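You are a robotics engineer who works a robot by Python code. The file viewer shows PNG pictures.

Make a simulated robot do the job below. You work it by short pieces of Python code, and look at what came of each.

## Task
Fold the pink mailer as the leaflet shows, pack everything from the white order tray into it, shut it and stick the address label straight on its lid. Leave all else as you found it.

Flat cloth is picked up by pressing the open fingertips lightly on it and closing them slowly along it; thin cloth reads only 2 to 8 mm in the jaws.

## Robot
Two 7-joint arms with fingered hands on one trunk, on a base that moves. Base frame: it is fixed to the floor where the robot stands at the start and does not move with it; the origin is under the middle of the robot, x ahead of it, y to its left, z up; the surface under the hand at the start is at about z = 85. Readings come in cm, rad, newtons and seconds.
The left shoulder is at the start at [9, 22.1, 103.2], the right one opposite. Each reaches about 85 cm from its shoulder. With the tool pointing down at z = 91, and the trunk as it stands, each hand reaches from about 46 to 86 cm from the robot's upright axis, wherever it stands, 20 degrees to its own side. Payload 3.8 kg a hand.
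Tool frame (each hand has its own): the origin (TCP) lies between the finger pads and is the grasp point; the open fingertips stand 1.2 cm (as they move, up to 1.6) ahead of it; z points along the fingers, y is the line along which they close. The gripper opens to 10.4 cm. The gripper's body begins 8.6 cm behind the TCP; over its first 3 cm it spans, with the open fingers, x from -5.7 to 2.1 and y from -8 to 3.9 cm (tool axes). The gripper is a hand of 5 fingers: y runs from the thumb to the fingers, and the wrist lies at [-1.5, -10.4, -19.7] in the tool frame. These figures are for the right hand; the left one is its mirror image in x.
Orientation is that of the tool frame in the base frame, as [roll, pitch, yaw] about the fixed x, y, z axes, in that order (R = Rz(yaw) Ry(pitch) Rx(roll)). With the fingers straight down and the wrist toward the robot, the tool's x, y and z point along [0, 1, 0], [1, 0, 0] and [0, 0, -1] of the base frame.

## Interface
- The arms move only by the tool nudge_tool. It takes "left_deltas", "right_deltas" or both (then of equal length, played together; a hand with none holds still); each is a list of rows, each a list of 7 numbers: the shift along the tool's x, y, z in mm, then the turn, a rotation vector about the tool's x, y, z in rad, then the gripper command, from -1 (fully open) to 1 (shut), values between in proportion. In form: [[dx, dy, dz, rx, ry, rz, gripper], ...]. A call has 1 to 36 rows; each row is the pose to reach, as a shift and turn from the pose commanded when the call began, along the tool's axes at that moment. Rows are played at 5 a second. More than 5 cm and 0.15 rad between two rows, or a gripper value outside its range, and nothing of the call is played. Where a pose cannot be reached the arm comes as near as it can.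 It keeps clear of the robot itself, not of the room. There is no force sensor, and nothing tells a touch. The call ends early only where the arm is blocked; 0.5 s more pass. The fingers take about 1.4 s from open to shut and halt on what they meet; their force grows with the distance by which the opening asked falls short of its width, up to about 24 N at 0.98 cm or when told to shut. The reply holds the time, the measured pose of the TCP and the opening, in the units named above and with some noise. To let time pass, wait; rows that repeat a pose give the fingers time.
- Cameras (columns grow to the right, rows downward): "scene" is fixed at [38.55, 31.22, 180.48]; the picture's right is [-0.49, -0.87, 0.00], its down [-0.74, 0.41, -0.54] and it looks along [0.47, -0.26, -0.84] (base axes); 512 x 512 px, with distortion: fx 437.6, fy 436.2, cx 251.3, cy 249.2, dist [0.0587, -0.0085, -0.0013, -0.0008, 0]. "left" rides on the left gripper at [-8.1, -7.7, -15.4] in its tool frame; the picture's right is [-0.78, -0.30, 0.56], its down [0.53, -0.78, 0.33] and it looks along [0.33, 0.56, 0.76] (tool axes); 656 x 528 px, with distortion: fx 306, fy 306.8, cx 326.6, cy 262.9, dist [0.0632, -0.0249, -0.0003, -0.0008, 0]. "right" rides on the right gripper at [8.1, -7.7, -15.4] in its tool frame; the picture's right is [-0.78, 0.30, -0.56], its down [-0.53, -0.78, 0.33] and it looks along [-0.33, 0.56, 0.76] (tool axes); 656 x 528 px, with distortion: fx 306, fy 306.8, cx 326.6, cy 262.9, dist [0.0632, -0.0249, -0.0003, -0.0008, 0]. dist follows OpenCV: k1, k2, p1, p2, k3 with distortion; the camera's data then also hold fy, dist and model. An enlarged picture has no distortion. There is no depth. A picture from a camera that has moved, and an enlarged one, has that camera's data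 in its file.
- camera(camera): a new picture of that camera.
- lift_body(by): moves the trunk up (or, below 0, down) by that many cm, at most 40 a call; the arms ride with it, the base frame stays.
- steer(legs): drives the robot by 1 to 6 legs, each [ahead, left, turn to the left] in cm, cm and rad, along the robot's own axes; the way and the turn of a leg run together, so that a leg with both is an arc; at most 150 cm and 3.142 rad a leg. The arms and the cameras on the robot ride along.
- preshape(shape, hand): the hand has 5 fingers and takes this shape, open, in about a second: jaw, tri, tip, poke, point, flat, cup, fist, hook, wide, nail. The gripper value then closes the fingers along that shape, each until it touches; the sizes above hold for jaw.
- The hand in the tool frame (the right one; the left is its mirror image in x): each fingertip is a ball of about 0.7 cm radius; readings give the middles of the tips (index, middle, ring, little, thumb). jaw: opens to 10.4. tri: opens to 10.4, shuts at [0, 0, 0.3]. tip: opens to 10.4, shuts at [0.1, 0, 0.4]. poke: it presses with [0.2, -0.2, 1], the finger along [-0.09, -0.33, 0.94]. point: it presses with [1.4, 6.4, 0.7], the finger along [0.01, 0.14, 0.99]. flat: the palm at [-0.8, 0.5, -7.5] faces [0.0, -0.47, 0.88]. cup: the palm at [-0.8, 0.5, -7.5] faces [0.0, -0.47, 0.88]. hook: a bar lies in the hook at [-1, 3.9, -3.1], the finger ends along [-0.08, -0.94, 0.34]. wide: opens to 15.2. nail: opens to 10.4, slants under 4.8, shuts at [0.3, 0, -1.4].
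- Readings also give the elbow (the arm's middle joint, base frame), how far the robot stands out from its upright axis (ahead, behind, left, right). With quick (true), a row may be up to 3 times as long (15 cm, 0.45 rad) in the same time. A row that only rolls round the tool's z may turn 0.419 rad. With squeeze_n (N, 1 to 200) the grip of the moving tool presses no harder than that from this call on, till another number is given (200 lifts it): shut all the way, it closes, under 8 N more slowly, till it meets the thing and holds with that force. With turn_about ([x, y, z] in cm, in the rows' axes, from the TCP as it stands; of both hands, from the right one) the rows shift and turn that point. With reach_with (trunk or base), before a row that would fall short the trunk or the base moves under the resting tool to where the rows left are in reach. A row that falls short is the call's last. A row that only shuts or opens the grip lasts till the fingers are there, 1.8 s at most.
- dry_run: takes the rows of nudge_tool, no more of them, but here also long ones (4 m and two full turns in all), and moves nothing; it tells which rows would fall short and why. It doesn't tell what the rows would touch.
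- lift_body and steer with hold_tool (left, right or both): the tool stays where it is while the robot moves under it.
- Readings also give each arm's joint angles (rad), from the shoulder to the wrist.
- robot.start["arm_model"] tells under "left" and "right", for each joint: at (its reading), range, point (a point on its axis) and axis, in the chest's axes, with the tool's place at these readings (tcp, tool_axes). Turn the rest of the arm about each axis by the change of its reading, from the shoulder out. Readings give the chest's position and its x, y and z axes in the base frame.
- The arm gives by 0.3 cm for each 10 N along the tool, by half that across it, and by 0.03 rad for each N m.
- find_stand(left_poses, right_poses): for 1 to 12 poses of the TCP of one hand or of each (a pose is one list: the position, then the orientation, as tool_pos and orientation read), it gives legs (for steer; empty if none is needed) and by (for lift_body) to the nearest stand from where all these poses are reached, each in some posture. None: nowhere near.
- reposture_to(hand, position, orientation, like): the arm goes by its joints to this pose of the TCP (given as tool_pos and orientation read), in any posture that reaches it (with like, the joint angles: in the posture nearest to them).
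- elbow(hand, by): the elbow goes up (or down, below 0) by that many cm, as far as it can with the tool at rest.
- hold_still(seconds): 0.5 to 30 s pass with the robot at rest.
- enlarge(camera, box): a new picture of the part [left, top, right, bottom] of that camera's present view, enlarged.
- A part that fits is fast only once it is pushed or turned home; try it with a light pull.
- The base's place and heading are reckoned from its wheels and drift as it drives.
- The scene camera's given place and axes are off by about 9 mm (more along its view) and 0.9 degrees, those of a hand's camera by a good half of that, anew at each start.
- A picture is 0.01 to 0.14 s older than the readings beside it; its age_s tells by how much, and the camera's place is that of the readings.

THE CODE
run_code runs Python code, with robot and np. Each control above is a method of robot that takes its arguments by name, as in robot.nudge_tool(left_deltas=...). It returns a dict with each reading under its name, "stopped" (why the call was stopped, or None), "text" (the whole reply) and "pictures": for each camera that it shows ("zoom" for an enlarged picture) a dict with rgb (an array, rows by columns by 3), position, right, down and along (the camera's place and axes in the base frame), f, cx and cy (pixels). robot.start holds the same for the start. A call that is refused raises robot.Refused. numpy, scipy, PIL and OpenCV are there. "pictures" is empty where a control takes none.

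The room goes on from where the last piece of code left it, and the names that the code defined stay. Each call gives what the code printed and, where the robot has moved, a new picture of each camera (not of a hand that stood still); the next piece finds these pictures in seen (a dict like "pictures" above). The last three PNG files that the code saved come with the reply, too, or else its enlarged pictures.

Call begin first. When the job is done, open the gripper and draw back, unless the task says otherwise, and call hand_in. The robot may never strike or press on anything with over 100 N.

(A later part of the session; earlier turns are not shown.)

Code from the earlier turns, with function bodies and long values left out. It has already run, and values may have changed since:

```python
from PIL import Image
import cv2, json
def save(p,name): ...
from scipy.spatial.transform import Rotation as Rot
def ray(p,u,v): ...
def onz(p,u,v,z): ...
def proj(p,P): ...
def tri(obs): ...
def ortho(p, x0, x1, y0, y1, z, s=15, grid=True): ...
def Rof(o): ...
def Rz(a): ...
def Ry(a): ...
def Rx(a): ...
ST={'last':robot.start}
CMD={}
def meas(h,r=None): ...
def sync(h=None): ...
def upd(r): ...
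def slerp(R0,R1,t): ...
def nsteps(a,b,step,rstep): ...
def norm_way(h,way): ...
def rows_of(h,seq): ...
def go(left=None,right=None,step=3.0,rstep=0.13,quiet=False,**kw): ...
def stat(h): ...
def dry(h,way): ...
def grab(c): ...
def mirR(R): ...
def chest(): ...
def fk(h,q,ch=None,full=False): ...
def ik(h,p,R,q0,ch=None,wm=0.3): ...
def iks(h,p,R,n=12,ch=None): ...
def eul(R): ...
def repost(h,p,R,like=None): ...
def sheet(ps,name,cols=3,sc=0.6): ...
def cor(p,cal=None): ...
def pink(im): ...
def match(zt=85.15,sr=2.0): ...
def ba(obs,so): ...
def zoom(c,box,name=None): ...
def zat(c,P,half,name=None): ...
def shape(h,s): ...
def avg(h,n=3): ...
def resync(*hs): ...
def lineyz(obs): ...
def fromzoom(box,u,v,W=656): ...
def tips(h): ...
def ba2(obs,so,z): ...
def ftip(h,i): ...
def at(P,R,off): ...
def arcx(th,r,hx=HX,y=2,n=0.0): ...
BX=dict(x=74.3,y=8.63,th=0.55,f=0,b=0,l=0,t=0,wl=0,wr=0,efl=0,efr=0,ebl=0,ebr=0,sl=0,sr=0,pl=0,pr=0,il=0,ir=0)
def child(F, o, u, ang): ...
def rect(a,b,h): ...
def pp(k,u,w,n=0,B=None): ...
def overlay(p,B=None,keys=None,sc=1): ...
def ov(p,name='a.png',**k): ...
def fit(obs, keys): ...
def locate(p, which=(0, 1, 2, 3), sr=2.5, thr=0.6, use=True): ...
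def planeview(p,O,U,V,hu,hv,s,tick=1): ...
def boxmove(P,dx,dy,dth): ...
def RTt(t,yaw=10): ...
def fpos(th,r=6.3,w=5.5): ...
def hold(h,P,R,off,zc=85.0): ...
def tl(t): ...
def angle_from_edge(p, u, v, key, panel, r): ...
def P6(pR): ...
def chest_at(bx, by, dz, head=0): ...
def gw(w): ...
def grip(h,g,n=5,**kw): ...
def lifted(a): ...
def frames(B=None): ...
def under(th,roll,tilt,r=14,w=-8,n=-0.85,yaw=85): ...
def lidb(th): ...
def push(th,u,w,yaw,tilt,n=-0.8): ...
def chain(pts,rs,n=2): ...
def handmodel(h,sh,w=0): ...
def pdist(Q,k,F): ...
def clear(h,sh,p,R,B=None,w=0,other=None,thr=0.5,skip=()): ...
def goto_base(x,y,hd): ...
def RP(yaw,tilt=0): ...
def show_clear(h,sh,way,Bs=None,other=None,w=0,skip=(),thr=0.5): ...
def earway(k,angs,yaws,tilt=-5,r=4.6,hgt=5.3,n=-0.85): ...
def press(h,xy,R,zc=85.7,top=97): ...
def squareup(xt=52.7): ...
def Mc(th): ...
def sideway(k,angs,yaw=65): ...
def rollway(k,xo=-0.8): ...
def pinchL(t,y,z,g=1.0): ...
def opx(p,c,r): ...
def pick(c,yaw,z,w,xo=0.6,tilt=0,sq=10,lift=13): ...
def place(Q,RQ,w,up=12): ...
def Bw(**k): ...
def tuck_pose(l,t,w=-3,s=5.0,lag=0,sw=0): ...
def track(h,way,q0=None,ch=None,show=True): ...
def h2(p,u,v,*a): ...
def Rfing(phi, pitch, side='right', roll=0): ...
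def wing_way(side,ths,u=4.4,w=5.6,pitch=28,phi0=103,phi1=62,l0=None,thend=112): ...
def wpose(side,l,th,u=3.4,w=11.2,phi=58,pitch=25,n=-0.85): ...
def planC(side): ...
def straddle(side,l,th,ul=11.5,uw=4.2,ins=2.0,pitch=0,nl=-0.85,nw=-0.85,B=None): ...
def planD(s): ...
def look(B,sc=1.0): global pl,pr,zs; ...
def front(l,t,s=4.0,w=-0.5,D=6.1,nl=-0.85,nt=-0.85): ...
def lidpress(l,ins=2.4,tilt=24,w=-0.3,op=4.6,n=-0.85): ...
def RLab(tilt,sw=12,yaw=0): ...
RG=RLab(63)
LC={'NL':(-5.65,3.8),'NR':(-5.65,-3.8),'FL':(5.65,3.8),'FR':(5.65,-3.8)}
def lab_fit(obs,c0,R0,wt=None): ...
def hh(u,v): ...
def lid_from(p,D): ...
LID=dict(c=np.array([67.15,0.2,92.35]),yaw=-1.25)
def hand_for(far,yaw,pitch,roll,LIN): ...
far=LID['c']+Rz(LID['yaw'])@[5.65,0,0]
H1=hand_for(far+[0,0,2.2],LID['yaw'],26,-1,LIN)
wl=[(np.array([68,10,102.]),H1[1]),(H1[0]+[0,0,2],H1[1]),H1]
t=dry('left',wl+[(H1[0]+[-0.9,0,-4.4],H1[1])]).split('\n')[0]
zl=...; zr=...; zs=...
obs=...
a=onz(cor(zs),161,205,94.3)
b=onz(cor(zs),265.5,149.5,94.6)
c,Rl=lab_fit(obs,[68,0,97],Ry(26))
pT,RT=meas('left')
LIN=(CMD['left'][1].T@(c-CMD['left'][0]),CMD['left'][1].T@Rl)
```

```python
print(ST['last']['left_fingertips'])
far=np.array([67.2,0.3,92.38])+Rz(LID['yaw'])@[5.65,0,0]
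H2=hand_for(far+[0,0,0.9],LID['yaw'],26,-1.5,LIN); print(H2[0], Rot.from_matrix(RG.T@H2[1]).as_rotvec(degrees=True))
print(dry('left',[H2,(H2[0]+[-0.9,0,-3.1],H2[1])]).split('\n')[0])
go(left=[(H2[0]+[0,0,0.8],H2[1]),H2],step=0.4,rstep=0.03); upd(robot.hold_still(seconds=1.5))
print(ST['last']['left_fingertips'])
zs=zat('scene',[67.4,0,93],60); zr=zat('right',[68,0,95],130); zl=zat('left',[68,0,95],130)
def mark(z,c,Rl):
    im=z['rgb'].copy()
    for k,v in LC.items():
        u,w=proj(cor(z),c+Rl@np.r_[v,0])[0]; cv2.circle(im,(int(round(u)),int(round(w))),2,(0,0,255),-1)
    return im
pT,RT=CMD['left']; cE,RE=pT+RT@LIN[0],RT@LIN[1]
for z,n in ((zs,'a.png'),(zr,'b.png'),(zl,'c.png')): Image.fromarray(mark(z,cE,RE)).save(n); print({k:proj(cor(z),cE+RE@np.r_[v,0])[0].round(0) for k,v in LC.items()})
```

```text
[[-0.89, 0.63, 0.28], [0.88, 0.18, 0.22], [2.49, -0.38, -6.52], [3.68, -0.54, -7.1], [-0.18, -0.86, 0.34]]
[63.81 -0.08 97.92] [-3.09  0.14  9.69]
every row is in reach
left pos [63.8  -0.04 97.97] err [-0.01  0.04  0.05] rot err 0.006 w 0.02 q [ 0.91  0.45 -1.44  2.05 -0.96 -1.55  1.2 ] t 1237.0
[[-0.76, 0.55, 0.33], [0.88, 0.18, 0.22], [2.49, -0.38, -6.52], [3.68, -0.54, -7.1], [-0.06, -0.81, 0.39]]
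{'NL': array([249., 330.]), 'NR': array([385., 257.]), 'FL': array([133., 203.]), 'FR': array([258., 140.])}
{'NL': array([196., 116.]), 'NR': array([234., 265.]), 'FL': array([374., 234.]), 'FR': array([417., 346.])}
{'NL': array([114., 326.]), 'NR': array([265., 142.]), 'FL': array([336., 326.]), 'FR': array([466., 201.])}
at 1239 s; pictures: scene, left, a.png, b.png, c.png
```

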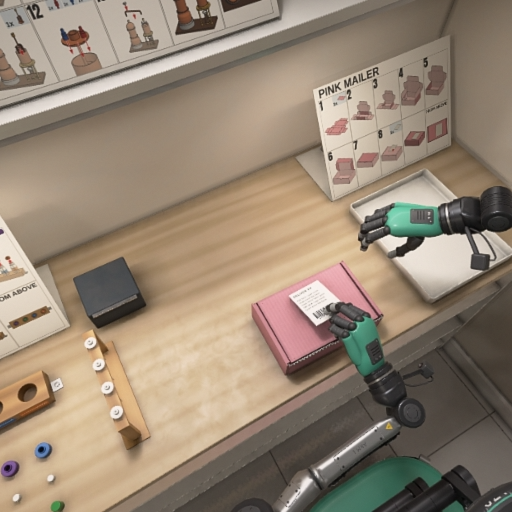

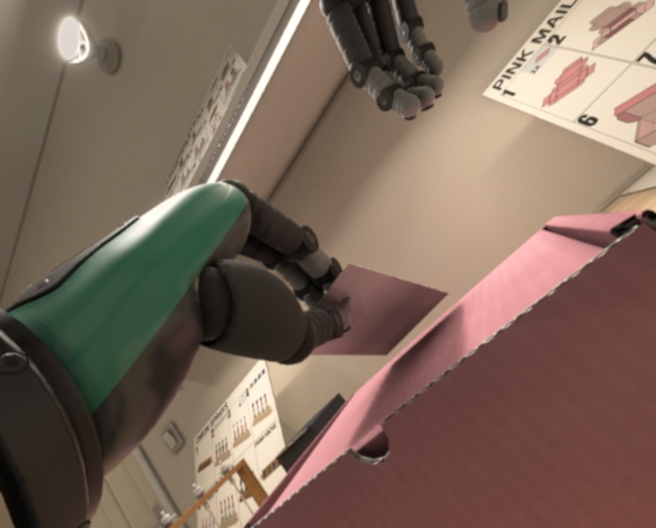

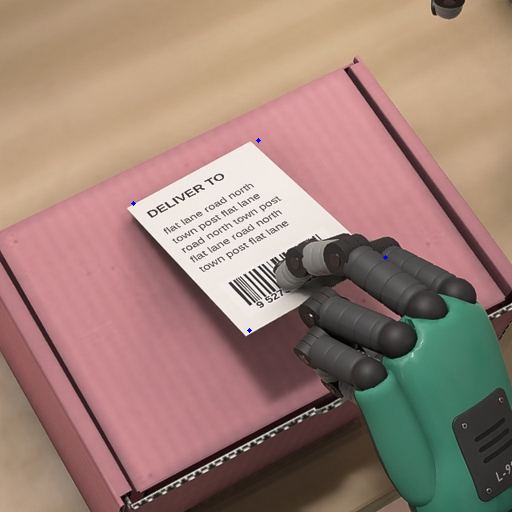

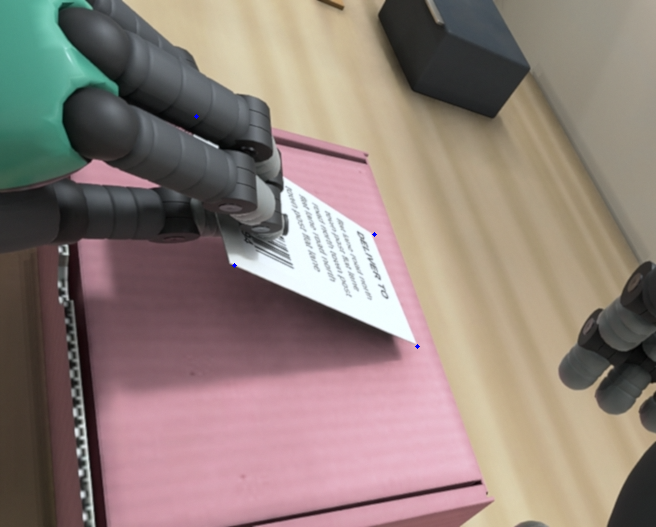

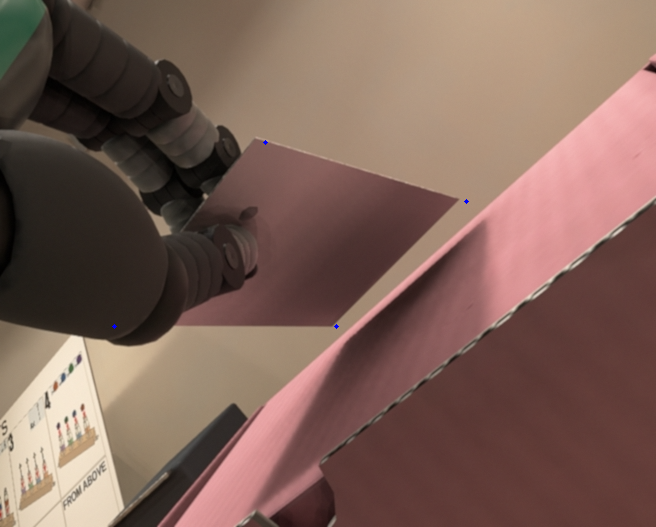

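```python
obs=[(zl,255,137,'NR'),(zl,458,199,'FR'),(zl,335,327,'FL'),(zr,230,264,'NR'),(zr,416.5,344.5,'FR'),(zr,376.5,234,'FL'),(zs,127,206,'FL'),(zs,251,141,'FR'),(zs,245,335,'NL')]
c2,Rl2=lab_fit(obs[:6],cE,RE); c,Rl=lab_fit(obs,cE,RE)
print({k:(c+Rl@np.r_[v,0]).round(2) for k,v in LC.items()})
LIN=(CMD['left'][1].T@(c-CMD['left'][0]),CMD['left'][1].T@Rl)
RPn=RP(65,8)
pin=far+Rz(LID['yaw'])@[-1.2,0,0]+[0,0,0.25+0.72]
for sh,off in (('poke',[0.2,0.5,0.4]),('jaw',[0.6,0.9,0.4])):
    x=at(pin,RPn,off); print(sh,x[0],clear('right',sh,*x,w=0.4,thr=0.5,other=('left','jaw',H2[0]+[-0.9,0,-3.1],H2[1],0)))
track('right',[x]); print(dry('right',[(x[0]+[0,0,4],x[1]),x]).split('\n')[0])
```

```text
centre [67.66  0.3  95.87] yaw,pitch,roll [-1.6 25.7 -2.4] res [0.11 0.17 0.09 0.11 0.05 0.17]
centre [67.73  0.38 95.82] yaw,pitch,roll [-1.6 25.6 -2.5] res [0.19 0.13 0.05 0.15 0.09 0.16 0.15 0.18 0.1 ]
{'NL': array([62.67,  4.32, 98.11]), 'NR': array([62.6 , -3.28, 98.41]), 'FL': array([72.85,  4.04, 93.22]), 'FR': array([72.79, -3.56, 93.52])}
poke [71.6  -0.38 93.68] ['index-l 0.2']
jaw [71.79 -0.91 93.62] ['index-l 0.3', 'middle-l 0.3', 'thumb-l 0.1']
   [ 1.3   0.51 -1.07  1.43  1.45 -1.05 -0.39] e 0.00 m 0.91 [ 43. -34. 106.]
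every row is in reach
at 1239 s; pictures: scene
```

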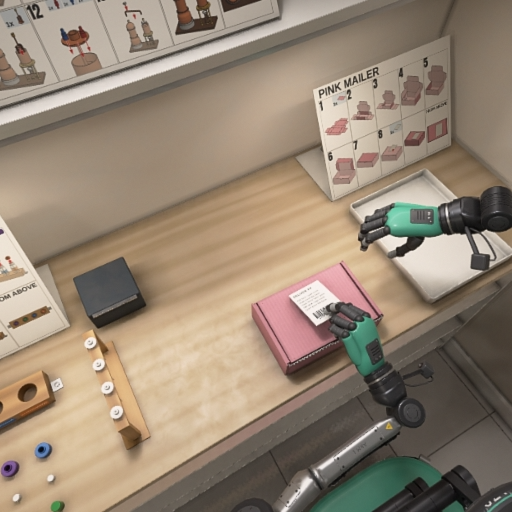

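```python
p0,R0=CMD['left']; farN=c+Rl@[5.65,0,0]; d=p0-farN; Lh=np.linalg.norm(d[[0,2]]); print(farN,d,Lh)
farT=np.array([72.87,0.22,92.38])
def arc(h): return farT+[-np.sqrt(Lh**2-h**2),d[1]+(d[2]-h)*0.01,h]
wl=[(farT+d,R0)]+[(arc(h),R0) for h in (4.0,3.4,2.9,2.45)]
for x in wl: print(x[0],clear('left','jaw',*x,w=0,thr=0.8))
go(left=wl[:2],step=0.25)
za=zat('scene',[67.4,0,93],60); zb=zat('right',[68,0,94],130)
go(left=wl[2:],step=0.25)
zs=zat('scene',[67.4,0,93],60); zr=zat('right',[68,0,94],130); zl=zat('left',[68,0,94],130); print(ST['last']['left_fingertips'])
save(zs,'a.png'); save(zr,'b.png'); sheet([za,zb,zl],'c.png',3,0.9)
```

```text
[72.82  0.24 93.37] [-9.01 -0.32  4.55] 10.08984586028063
[63.86 -0.1  96.93] []
[63.61 -0.09 96.38] []
[63.37 -0.09 95.78] []
[63.21 -0.08 95.28] ['thumb-f 0.8']
[63.08 -0.08 94.83] ['thumb-f 0.4', 'thumb-l 0.5', 'thumb-t 0.7']
left pos [63.75 -0.02 96.36] err [ 0.14  0.07 -0.02] rot err 0.006 w 0.02 q [ 0.9   0.45 -1.47  2.02 -0.98 -1.55  1.25] t 1240.2
left pos [63.27  0.02 94.74] err [ 0.19  0.1  -0.09] rot err 0.006 w 0.02 q [ 0.88  0.45 -1.49  2.   -1.02 -1.56  1.28] t 1242.1
[[-0.76, 0.55, 0.33], [0.88, 0.18, 0.22], [2.49, -0.38, -6.52], [3.68, -0.54, -7.1], [-0.06, -0.81, 0.39]]
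at 1242 s; pictures: scene, left, a.png, b.png, c.png
```

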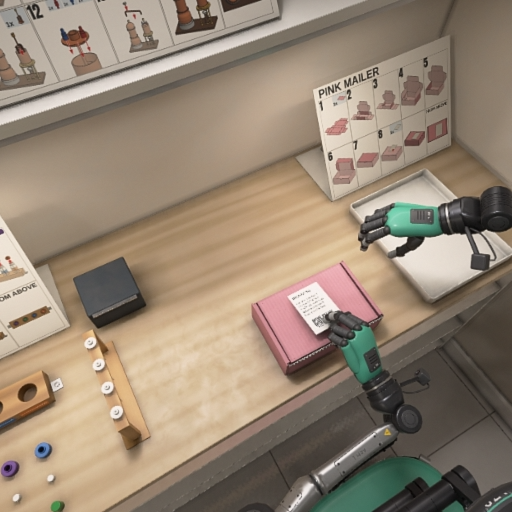

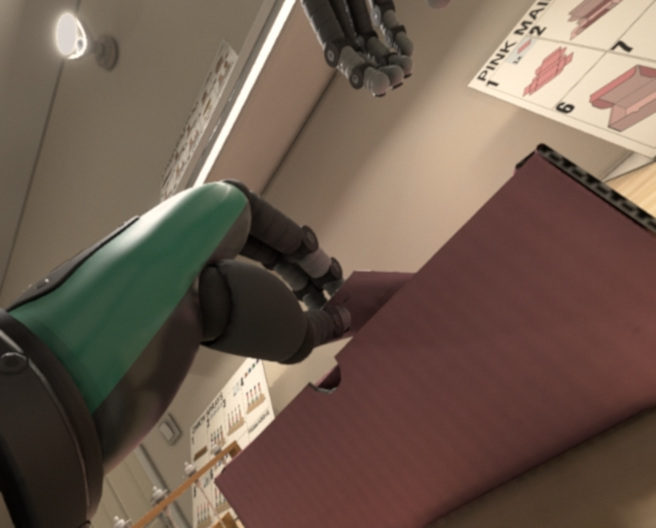

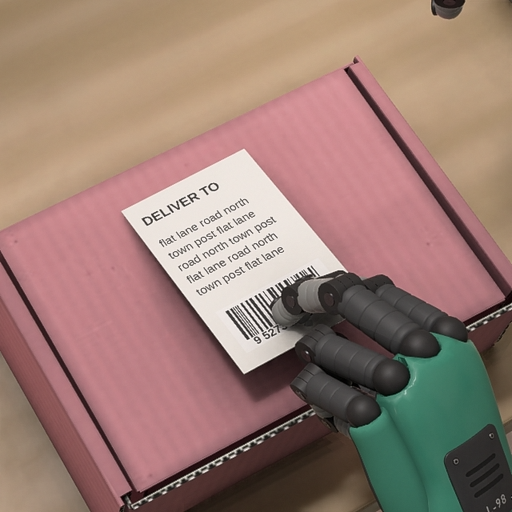

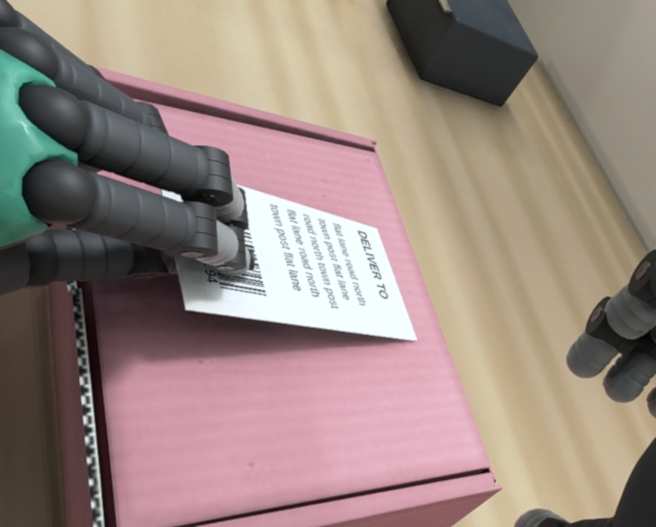

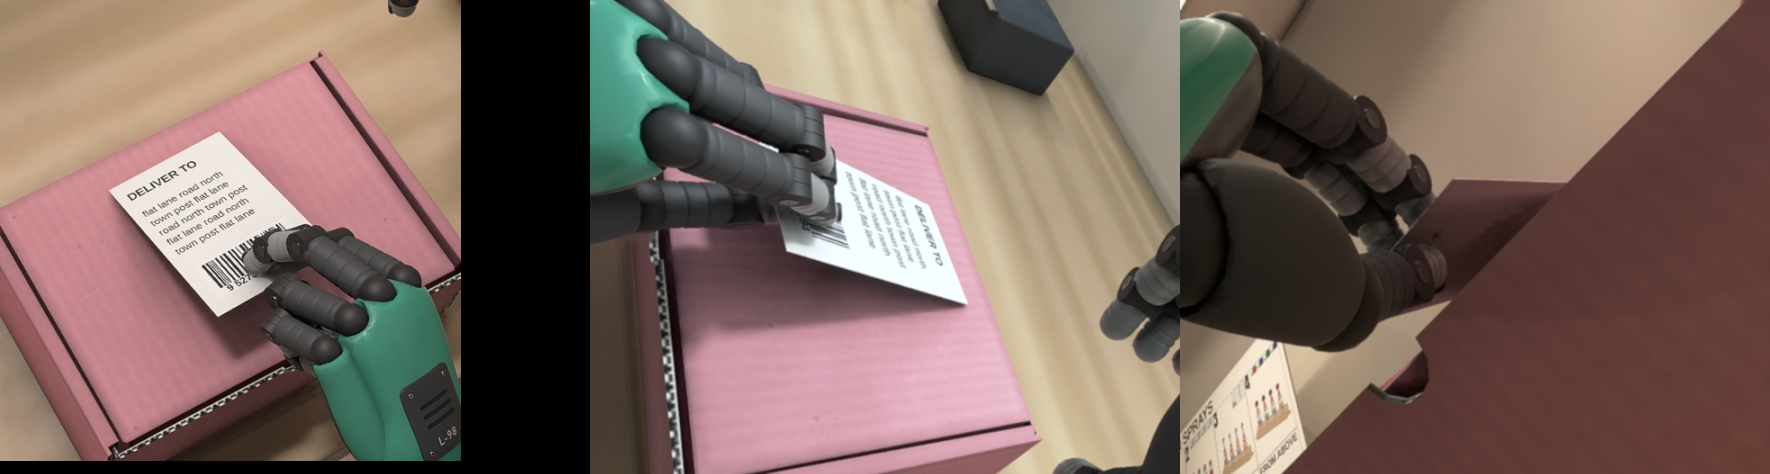

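```python
def hd(a,b): return np.degrees(np.arctan2(-(a-b)[0],(a-b)[1])).round(2)
a=onz(cor(zs),121,211,92.4); b=onz(cor(zs),245,149.5,92.4); print('scene label far',a.round(2),b.round(2),hd(a,b),((a+b)/2).round(2))
a=onz(cor(zs),2,232,92.45); b=onz(cor(zs),344,68,92.45); print('scene lid back',a.round(2),b.round(2),hd(a,b))
a=onz(cor(zr),377,228.5,92.4); b=onz(cor(zr),416.5,341,92.4); print('right label far',a.round(2),b.round(2),hd(a,b),((a+b)/2).round(2))
a=onz(cor(zr),374,152,92.45); b=onz(cor(zr),488,467,92.45); print('right lid back',a.round(2),b.round(2),hd(a,b),((a+b)/2).round(2))
obs=[(zr,185,310,'NR'),(zr,416.5,341,'FR'),(zr,377,228.5,'FL'),(zs,121,211,'FL'),(zs,245,149.5,'FR'),(zs,244,374,'NL')]
c,Rl=lab_fit(obs,[67.4,0.3,93.7],Ry(13))
```

```text
scene label far [73.1   4.52 92.4 ] [73.02 -3.08 92.4 ] -0.65 [73.06  0.72 92.4 ]
scene lid back [75.02 10.53 92.45] [ 74.59 -10.5   92.45] -1.17
right label far [73.    4.17 92.4 ] [72.89 -3.42 92.4 ] -0.79 [72.95  0.38 92.4 ]
right lid back [74.76 10.59 92.45] [ 74.3  -10.88  92.45] -1.23 [74.53 -0.15 92.45]
centre [67.56  0.64 93.23] yaw,pitch,roll [-0.8 10.8  0.3] res [0.05 0.05 0.   0.05 0.04 0.05]
at 1242 s; pictures: none, as the robot has not moved
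```

```python
shape('right','poke'); upd(robot.hold_still(seconds=1)); off=ftip('right',0); print(off)
RPn=RP(65,20); pin=np.array([71.75,0.55,93.35])
x=at(pin,RPn,off); way=[(x[0]+[0,-3,8],RPn),(x[0]+[0,0,3],RPn)]
for y in way+[x]: print(clear('right','poke',*y,thr=0.8,other=('left','jaw')+meas('left')+(0,)))
t=dry('right',way+[x]).split('\n')[0]; print(t)
if 'every' in t:
    go(right=way,step=2); resync('right'); go(right=[(x[0]+[0,0,0.7],RPn)],step=0.6); print(tips('right')[0])
    go(right=[(x[0]+[0,0,-0.3],RPn)],step=0.25); print(tips('right')[0],ftip('right',0))
    zs=zat('scene',[67.4,0,93],60); zr=zat('right',[68,0,94],150)
    sheet([zs,zr],'a.png',2,1.2)
```

```text
right poke 0.0 [[0.1, 0.62, 0.53], [-0.8, -0.33, -4.51], [-2.52, -0.67, -4.94], [-3.72, -0.83, -5.72], [1.11, -0.06, -3.81]] None
[ 0.3  -0.06  0.32]
[]
[]
['index-l 0.4']
every row is in reach
right pos [71.97  0.44 96.74] err [-0.03  0.06  0.07] rot err 0.003 w 0.0 q [ 1.34  0.61 -1.15  1.52  1.62 -0.81 -0.44] t 1247.4
right pos [71.95  0.31 94.26] err [-0.05 -0.07 -0.11] rot err 0.003 w 0.0 q [ 1.29  0.6  -1.15  1.5   1.61 -0.78 -0.48] t 1250.0
[71.7   0.49 93.94]
right pos [72.12  0.35 93.76] err [ 0.12 -0.03  0.39] rot err 0.008 w 0.0 q [ 1.28  0.6  -1.15  1.49  1.62 -0.78 -0.5 ] t 1251.3
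[71.97  0.53 93.58] [0.21 0.03 0.2 ]
at 1251 s; pictures: scene, right, a.png
```

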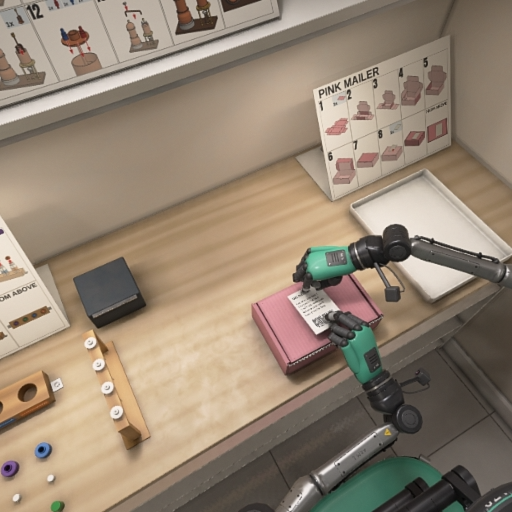

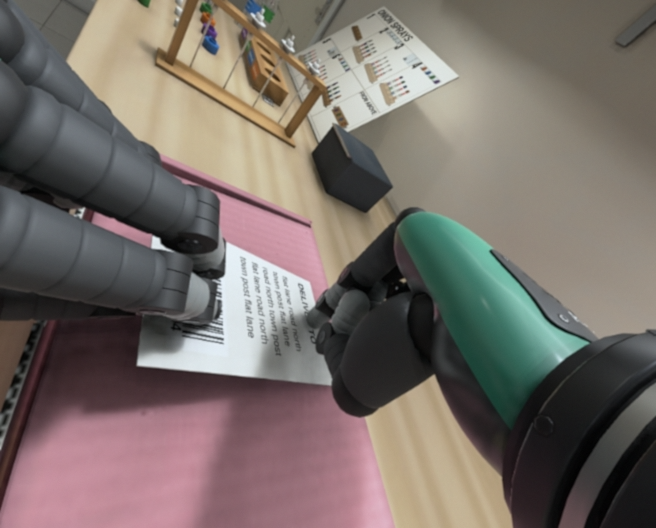

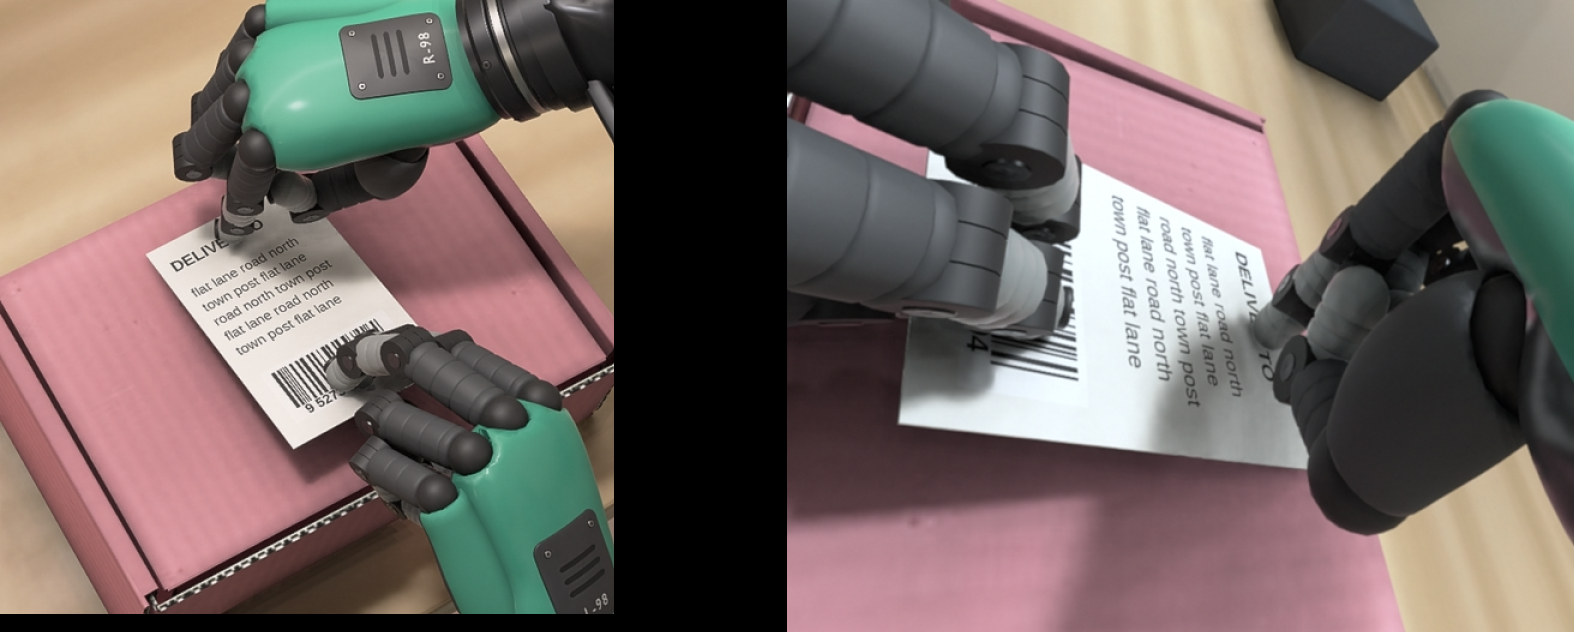

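```python
p,R=CMD['left']
print(dry('left',[(p+[-3.5,0,0.4],R),(p+[-7,3,6],R)]).split('\n')[0])
go(left=[(p+[0,0,0.25],R,gw(0.9))],quiet=True); upd(robot.hold_still(seconds=1.2)); print(ST['last']['left_fingertips'])
z1=zat('right',[68,0,94],150)
go(left=[(p+[-1.2,0,0.25],R)],step=0.2); z2=zat('right',[68,0,94],150)
go(left=[(p+[-3.5,0,0.4],R)],step=0.25); upd(robot.hold_still(seconds=1))
zs=zat('scene',[67.4,0,93],60); zr=zat('right',[68,0,94],150); stat('right')
sheet([z1,z2,zs,zr],'a.png',2,1)
```

```text
every row is in reach
[[-0.8, 1.02, 0.42], [0.89, 0.8, 0.37], [2.49, -0.38, -6.52], [3.68, -0.54, -7.1], [-0.05, -1.28, 0.31]]
left pos [61.95  0.01 95.06] err [ 0.07  0.09 -0.02] rot err 0.005 w 0.81 q [ 0.86  0.46 -1.49  2.04 -1.03 -1.58  1.25] t 1255.2
left pos [59.68 -0.01 95.33] err [0.1  0.07 0.1 ] rot err 0.004 w 1.12 q [ 0.84  0.46 -1.53  2.09 -1.07 -1.63  1.23] t 1257.6
right pos [72.09  0.38 93.58] err [0.09 0.   0.21] rot err 0.006 w 0.0 q [ 1.28  0.59 -1.15  1.49  1.62 -0.78 -0.51] t 1258.6
at 1259 s; pictures: scene, left, a.png
```

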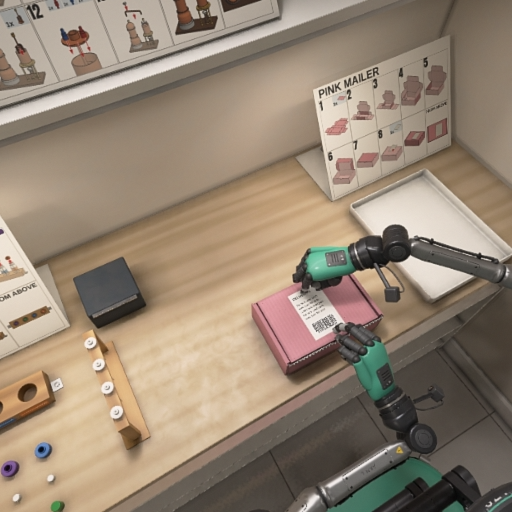

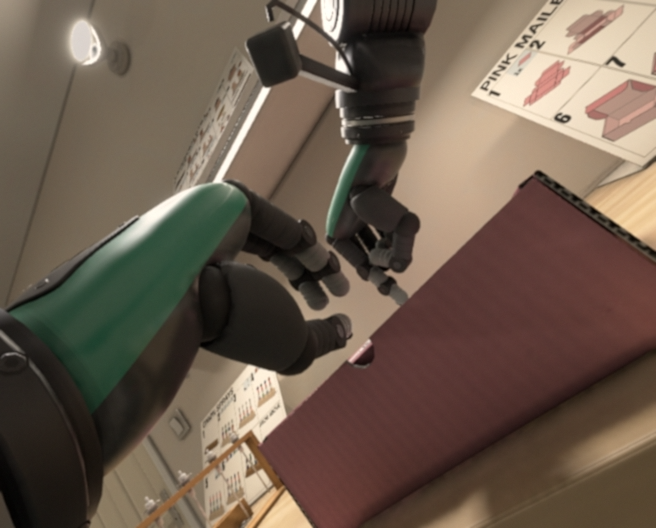

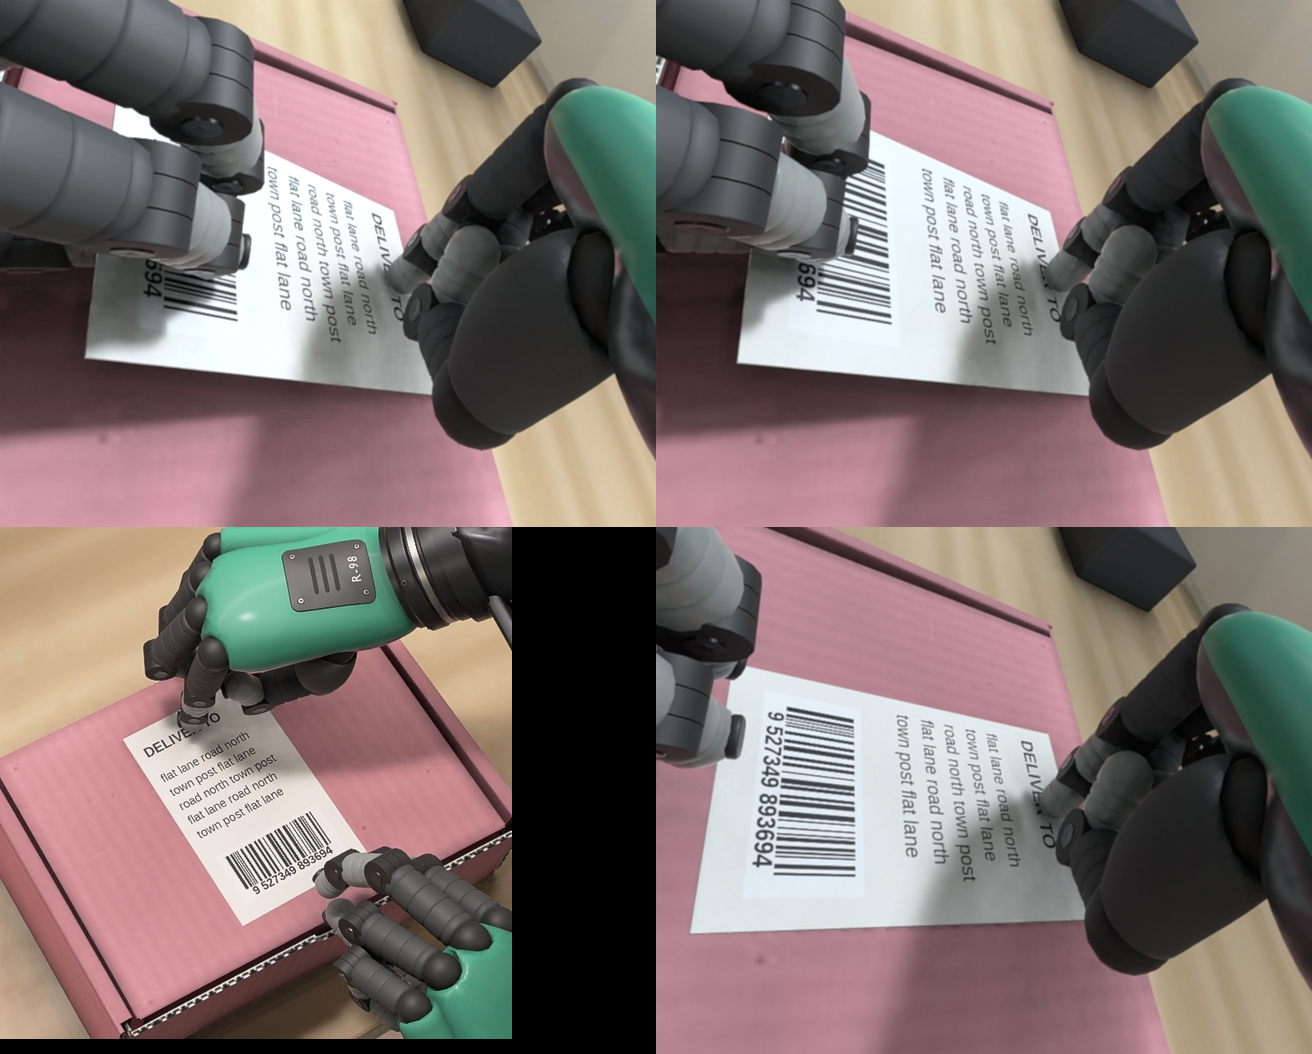

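```python
p,R=CMD['left']
wl=[(p+[-1.5,0,3],R),(p+[-1,6,8],R),(np.array([64,24,106.]),RP(-15,35))]
t=dry('left',wl).split('\n')[0]; print(t)
if 'every' in t: go(left=wl,step=2)
pr_,Rr=CMD['right']; go(right=[(pr_+[0,0,2],Rr)],step=0.7,quiet=True); resync('right')
off=ftip('right',0); cL=np.array([67.4,0.6,0]); 
def ztop(x): return 92.27+(x-60)*0.025
for dx,dy in [(0,0),(-4.3,0),(-4.5,2.7),(-4.5,-2.7),(0,-2.7),(0,2.7),(4.5,2.7),(4.5,-2.7),(2,0),(-2,0)]:
    q=cL+Rz(-0.8)@[dx,dy,0]; q[2]=ztop(q[0])+0.72; x=at(q,RPn,off)
    go(right=[(x[0]+[0,0,1.3],RPn)],step=2,quiet=True); go(right=[(x[0]+[0,0,0.2],RPn),(x[0]+[0,0,-0.4],RPn)],step=0.5,quiet=True); upd(robot.hold_still(seconds=1))
    print((dx,dy),'tip',tips('right')[0].round(2),'give',(meas('right')[0]-CMD['right'][0])[2].round(2))
    go(right=[(x[0]+[0,0,1.3],RPn)],step=0.9,quiet=True)
go(right=[(CMD['right'][0]+[0,-3,7],RPn),(np.array([68,-14,104.]),RP(50,18))],step=2); resync('right')
zs=zat('scene',[67.4,0,91],72); zr=zat('right',[67.4,0,92],150)
save(zs,'a.png'); save(zr,'b.png')
```

```text
left hand would fall short: row 3 (row 3: joint 4 at its end (1 is at the shoulder); short by 15.1 cm and 0.541 rad; another posture of the arm reaches the last pose; with reach_with the robot looks for a place from which the rows are in reach)
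(0, 0) tip [67.47  0.59 93.12] give 0.29
(-4.3, 0) tip [63.01  0.55 92.65] give -0.02
(-4.5, 2.7) tip [63.16  3.29 93.13] give 0.36
(-4.5, -2.7) tip [63.03 -2.08 92.91] give 0.13
(0, -2.7) tip [67.49 -2.19 93.02] give 0.2
(0, 2.7) tip [67.68  3.07 93.03] give 0.17
(4.5, 2.7) tip [71.88  3.04 93.21] give 0.25
(4.5, -2.7) tip [71.87 -2.24 93.18] give 0.21
(2, 0) tip [69.51  0.35 93.11] give 0.26
(-2, 0) tip [65.33  0.6  92.88] give 0.14
right pos [ 68.07 -14.15 104.05] err [ 0.07 -0.15  0.05] rot err 0.004 w 0.0 q [ 1.37  1.07 -1.03  1.87  1.62 -0.89 -0.16] t 1307.7
at 1309 s; pictures: scene, right, a.png, b.png
```

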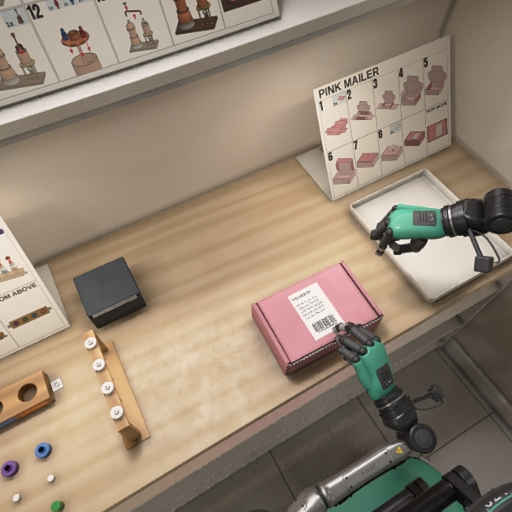

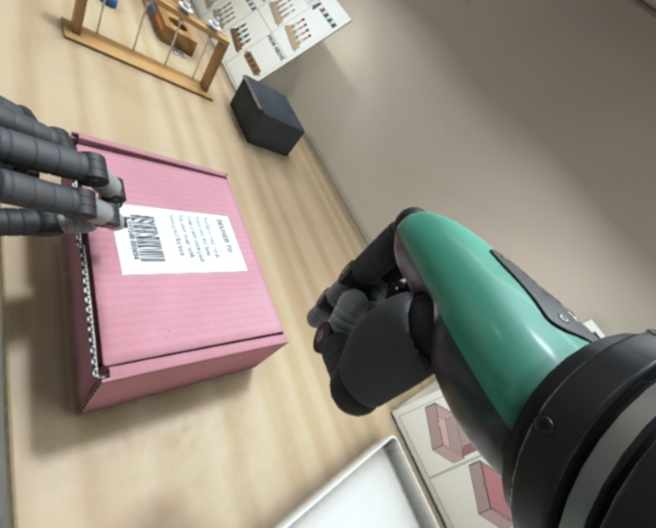

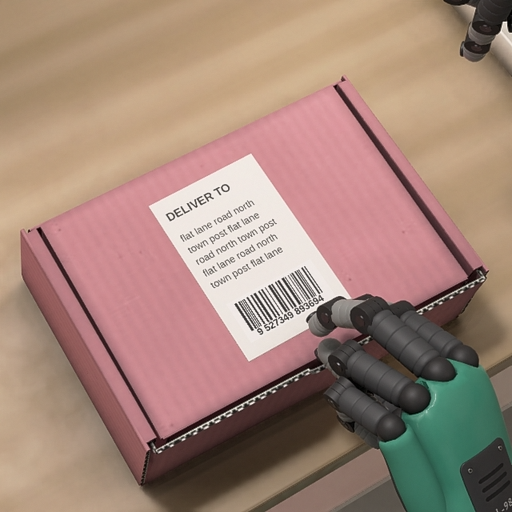

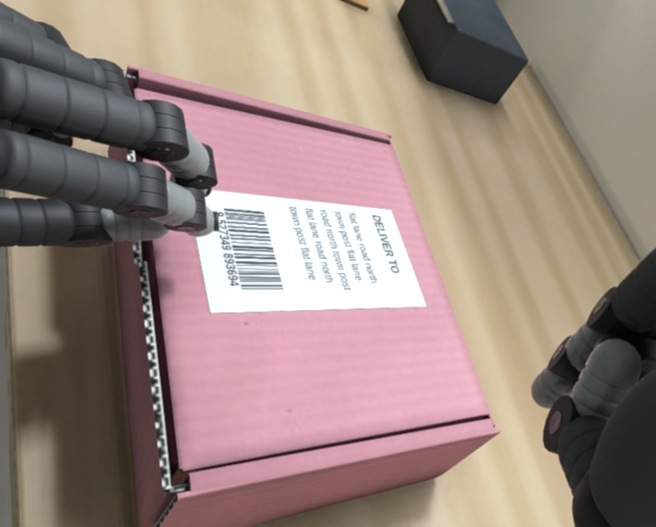

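```python
for dx,dy in [(-4.3,0),(-4.5,2.7),(-4.5,-2.7)]:
    q=cL+Rz(-0.8)@[dx,dy,0]; q[2]=ztop(q[0])+0.72; x=at(q,RPn,off)
    print((dx,dy),[k for k in clear('right','poke',*x,thr=-5,other=('left','jaw')+meas('left')+(1,)) if 'OTHER' in k and float(k.split()[-1])<0.6])
p,R=CMD['left']
wl=[(p+[-0.5,0,3],R),(p+[2,5,8],R),(np.array([72,20,105.]),RG)]
t=dry('left',wl).split('\n')[0]; print(t)
if 'every' in t:
    go(left=wl,step=2); resync('left')
    zs=zat('scene',[67.4,0,91],72); zr=zat('right',[60,0,92],110)
    save(zs,'a.png'); save(zr,'b.png')
```

```text
(-4.3, 0) ['thumb-OTHERindex -0.5']
(-4.5, 2.7) ['thumb-OTHERindex -1.4', 'thumb-OTHERmiddle -0.3', 'thumb-OTHERring 0.3', 'thumb-OTHERthumb 0.5']
(-4.5, -2.7) []
every row is in reach
left pos [ 72.33  20.19 104.92] err [ 0.33  0.19 -0.08] rot err 0.005 w 1.03 q [ 0.97  1.01 -1.11  2.18 -0.58 -1.24  1.48] t 1313.1
at 1315 s; pictures: scene, left, a.png, b.png
```

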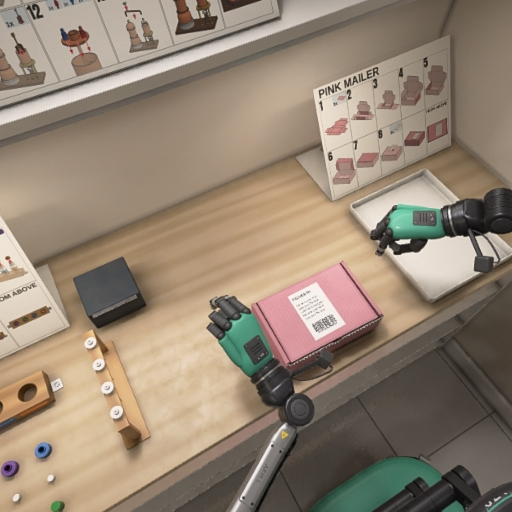

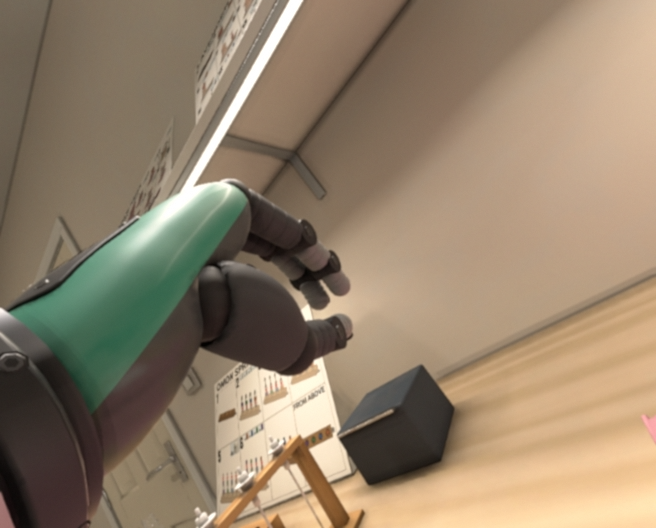

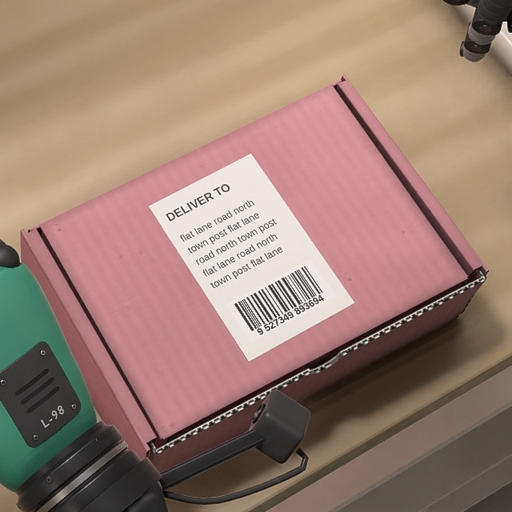

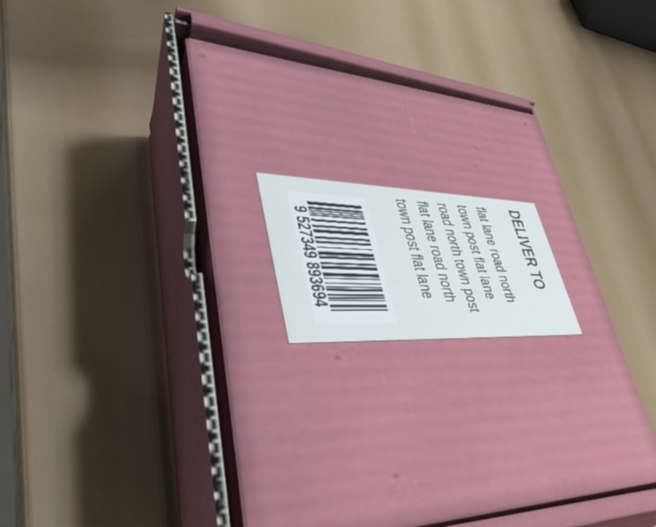

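```python
z0=zat('scene',[67.4,0,91],72)
x=at([66,0.6,100],RPn,off); go(right=[x],step=2,quiet=True); resync('right')
for dx,dy in [(-4.5,2.7),(-4.3,0),(-4.5,-2.7),(0,0)]:
    q=cL+Rz(-0.8)@[dx,dy,0]; q[2]=ztop(q[0])+0.62; x=at(q,RPn,off)
    go(right=[(x[0]+[0,0,1.3],RPn)],step=2,quiet=True); go(right=[(x[0]+[0,0,0.2],RPn),(x[0]+[0,0,-0.5],RPn)],step=0.5,quiet=True); upd(robot.hold_still(seconds=1.5))
    print((dx,dy),'tip',tips('right')[0].round(2),'give',(meas('right')[0]-CMD['right'][0])[2].round(2))
    go(right=[(x[0]+[0,0,1.3],RPn)],step=0.9,quiet=True)
R2=RP(65,33); q=np.array([67.4,0.9,93.1]); x=at(q,R2,off)
print(clear('right','poke',*x,thr=0.6))
go(right=[(x[0]+[0,0,1.5],R2)],quiet=True); resync('right')
go(right=[(x[0]+[0,0,-0.2],R2)],step=0.3); go(right=[(x[0]+[0,-0.6,-0.2],R2)],step=0.15)
go(right=[(x[0]+[0,-0.6,2],R2),(x[0]+[0,-4,8],R2),(np.array([68,-14,104.]),RP(50,18))],step=1.5); resync('right')
zs=zat('scene',[67.4,0,91],72); save(zs,'a.png')
d=np.abs(zs['rgb'].astype(int)-z0['rgb'].astype(int)).sum(2); Image.fromarray(np.clip(d*2,0,255).astype(np.uint8)).save('b.png')
```

```text
(-4.5, 2.7) tip [62.84  3.46 92.78] give 0.33
(-4.3, 0) tip [63.14  0.73 92.86] give 0.4
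(-4.5, -2.7) tip [63.01 -1.91 93.  ] give 0.42
(0, 0) tip [67.5   0.79 93.08] give 0.39
['index-l 0.3']
right pos [67.8   0.58 93.2 ] err [ 0.19 -0.01  0.01] rot err 0.008 w 0.0 q [ 1.1   0.76 -1.11  1.74  1.71 -0.5  -0.6 ] t 1341.2
right pos [67.71 -0.02 93.27] err [ 0.1  -0.01  0.08] rot err 0.005 w 0.0 q [ 1.09  0.78 -1.1   1.75  1.73 -0.5  -0.62] t 1342.4
right pos [ 68.11 -13.97 104.12] err [0.11 0.03 0.12] rot err 0.004 w 0.0 q [ 1.37  1.06 -1.04  1.87  1.61 -0.89 -0.15] t 1346.0
at 1347 s; pictures: scene, a.png, b.png
```

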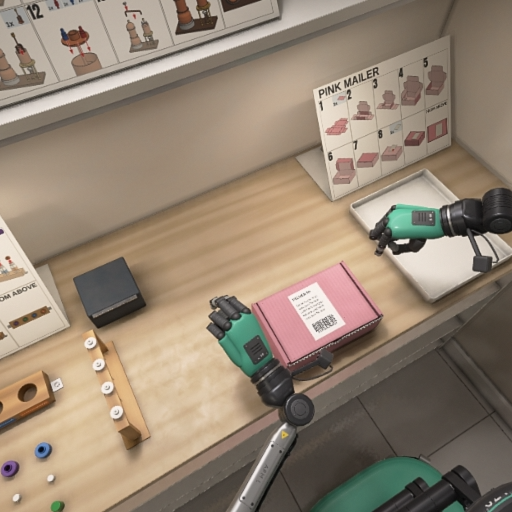

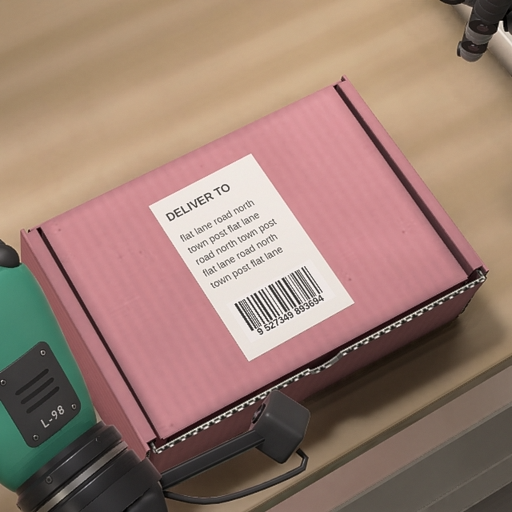

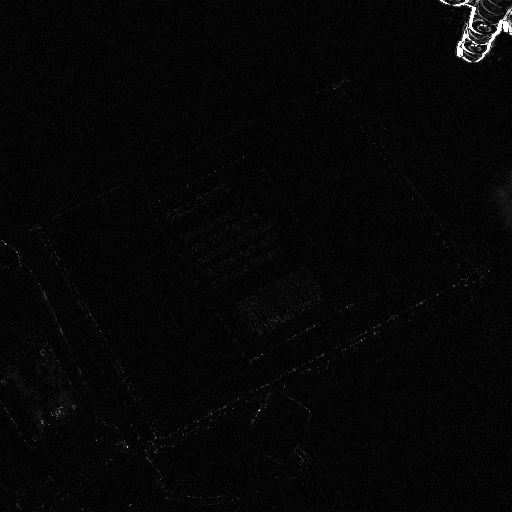

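```python
go(right=[(x[0]+[0,-2,7],R2),(x[0]+[0,0,1.5],R2)],step=2,quiet=True); resync('right')
go(right=[(x[0]+[0,0,-0.5],R2)],step=0.3); z1=zat('right',[67.4,0,92.3],150)
go(right=[(x[0]+[0,-0.7,-0.5],R2)],step=0.15); z2=zat('right',[67.4,0,92.3],150)
go(right=[(x[0]+[0,-0.7,2],R2),(x[0]+[0,-4,8],R2),(np.array([68,-14,104.]),RP(50,18))],step=1.5); resync('right')
zs=zat('scene',[67.4,0,91],72); save(zs,'a.png')
d=np.abs(zs['rgb'].astype(int)-z0['rgb'].astype(int)).sum(2); Image.fromarray(np.clip(d*2,0,255).astype(np.uint8)).save('b.png'); sheet([z1,z2],'c.png',2,1)
```

```text
right pos [67.64  0.4  93.1 ] err [ 0.03 -0.19  0.21] rot err 0.008 w 0.0 q [ 1.07  0.76 -1.08  1.74  1.72 -0.51 -0.62] t 1352.8
right pos [67.49 -0.15 92.93] err [-0.12 -0.04  0.04] rot err 0.010 w 0.0 q [ 1.06  0.78 -1.07  1.74  1.74 -0.52 -0.65] t 1354.1
right pos [ 68.04 -14.49 103.93] err [ 0.04 -0.49 -0.07] rot err 0.009 w 0.0 q [ 1.38  1.07 -1.04  1.87  1.63 -0.89 -0.17] t 1357.6
at 1359 s; pictures: scene, right, a.png, b.png, c.png
```

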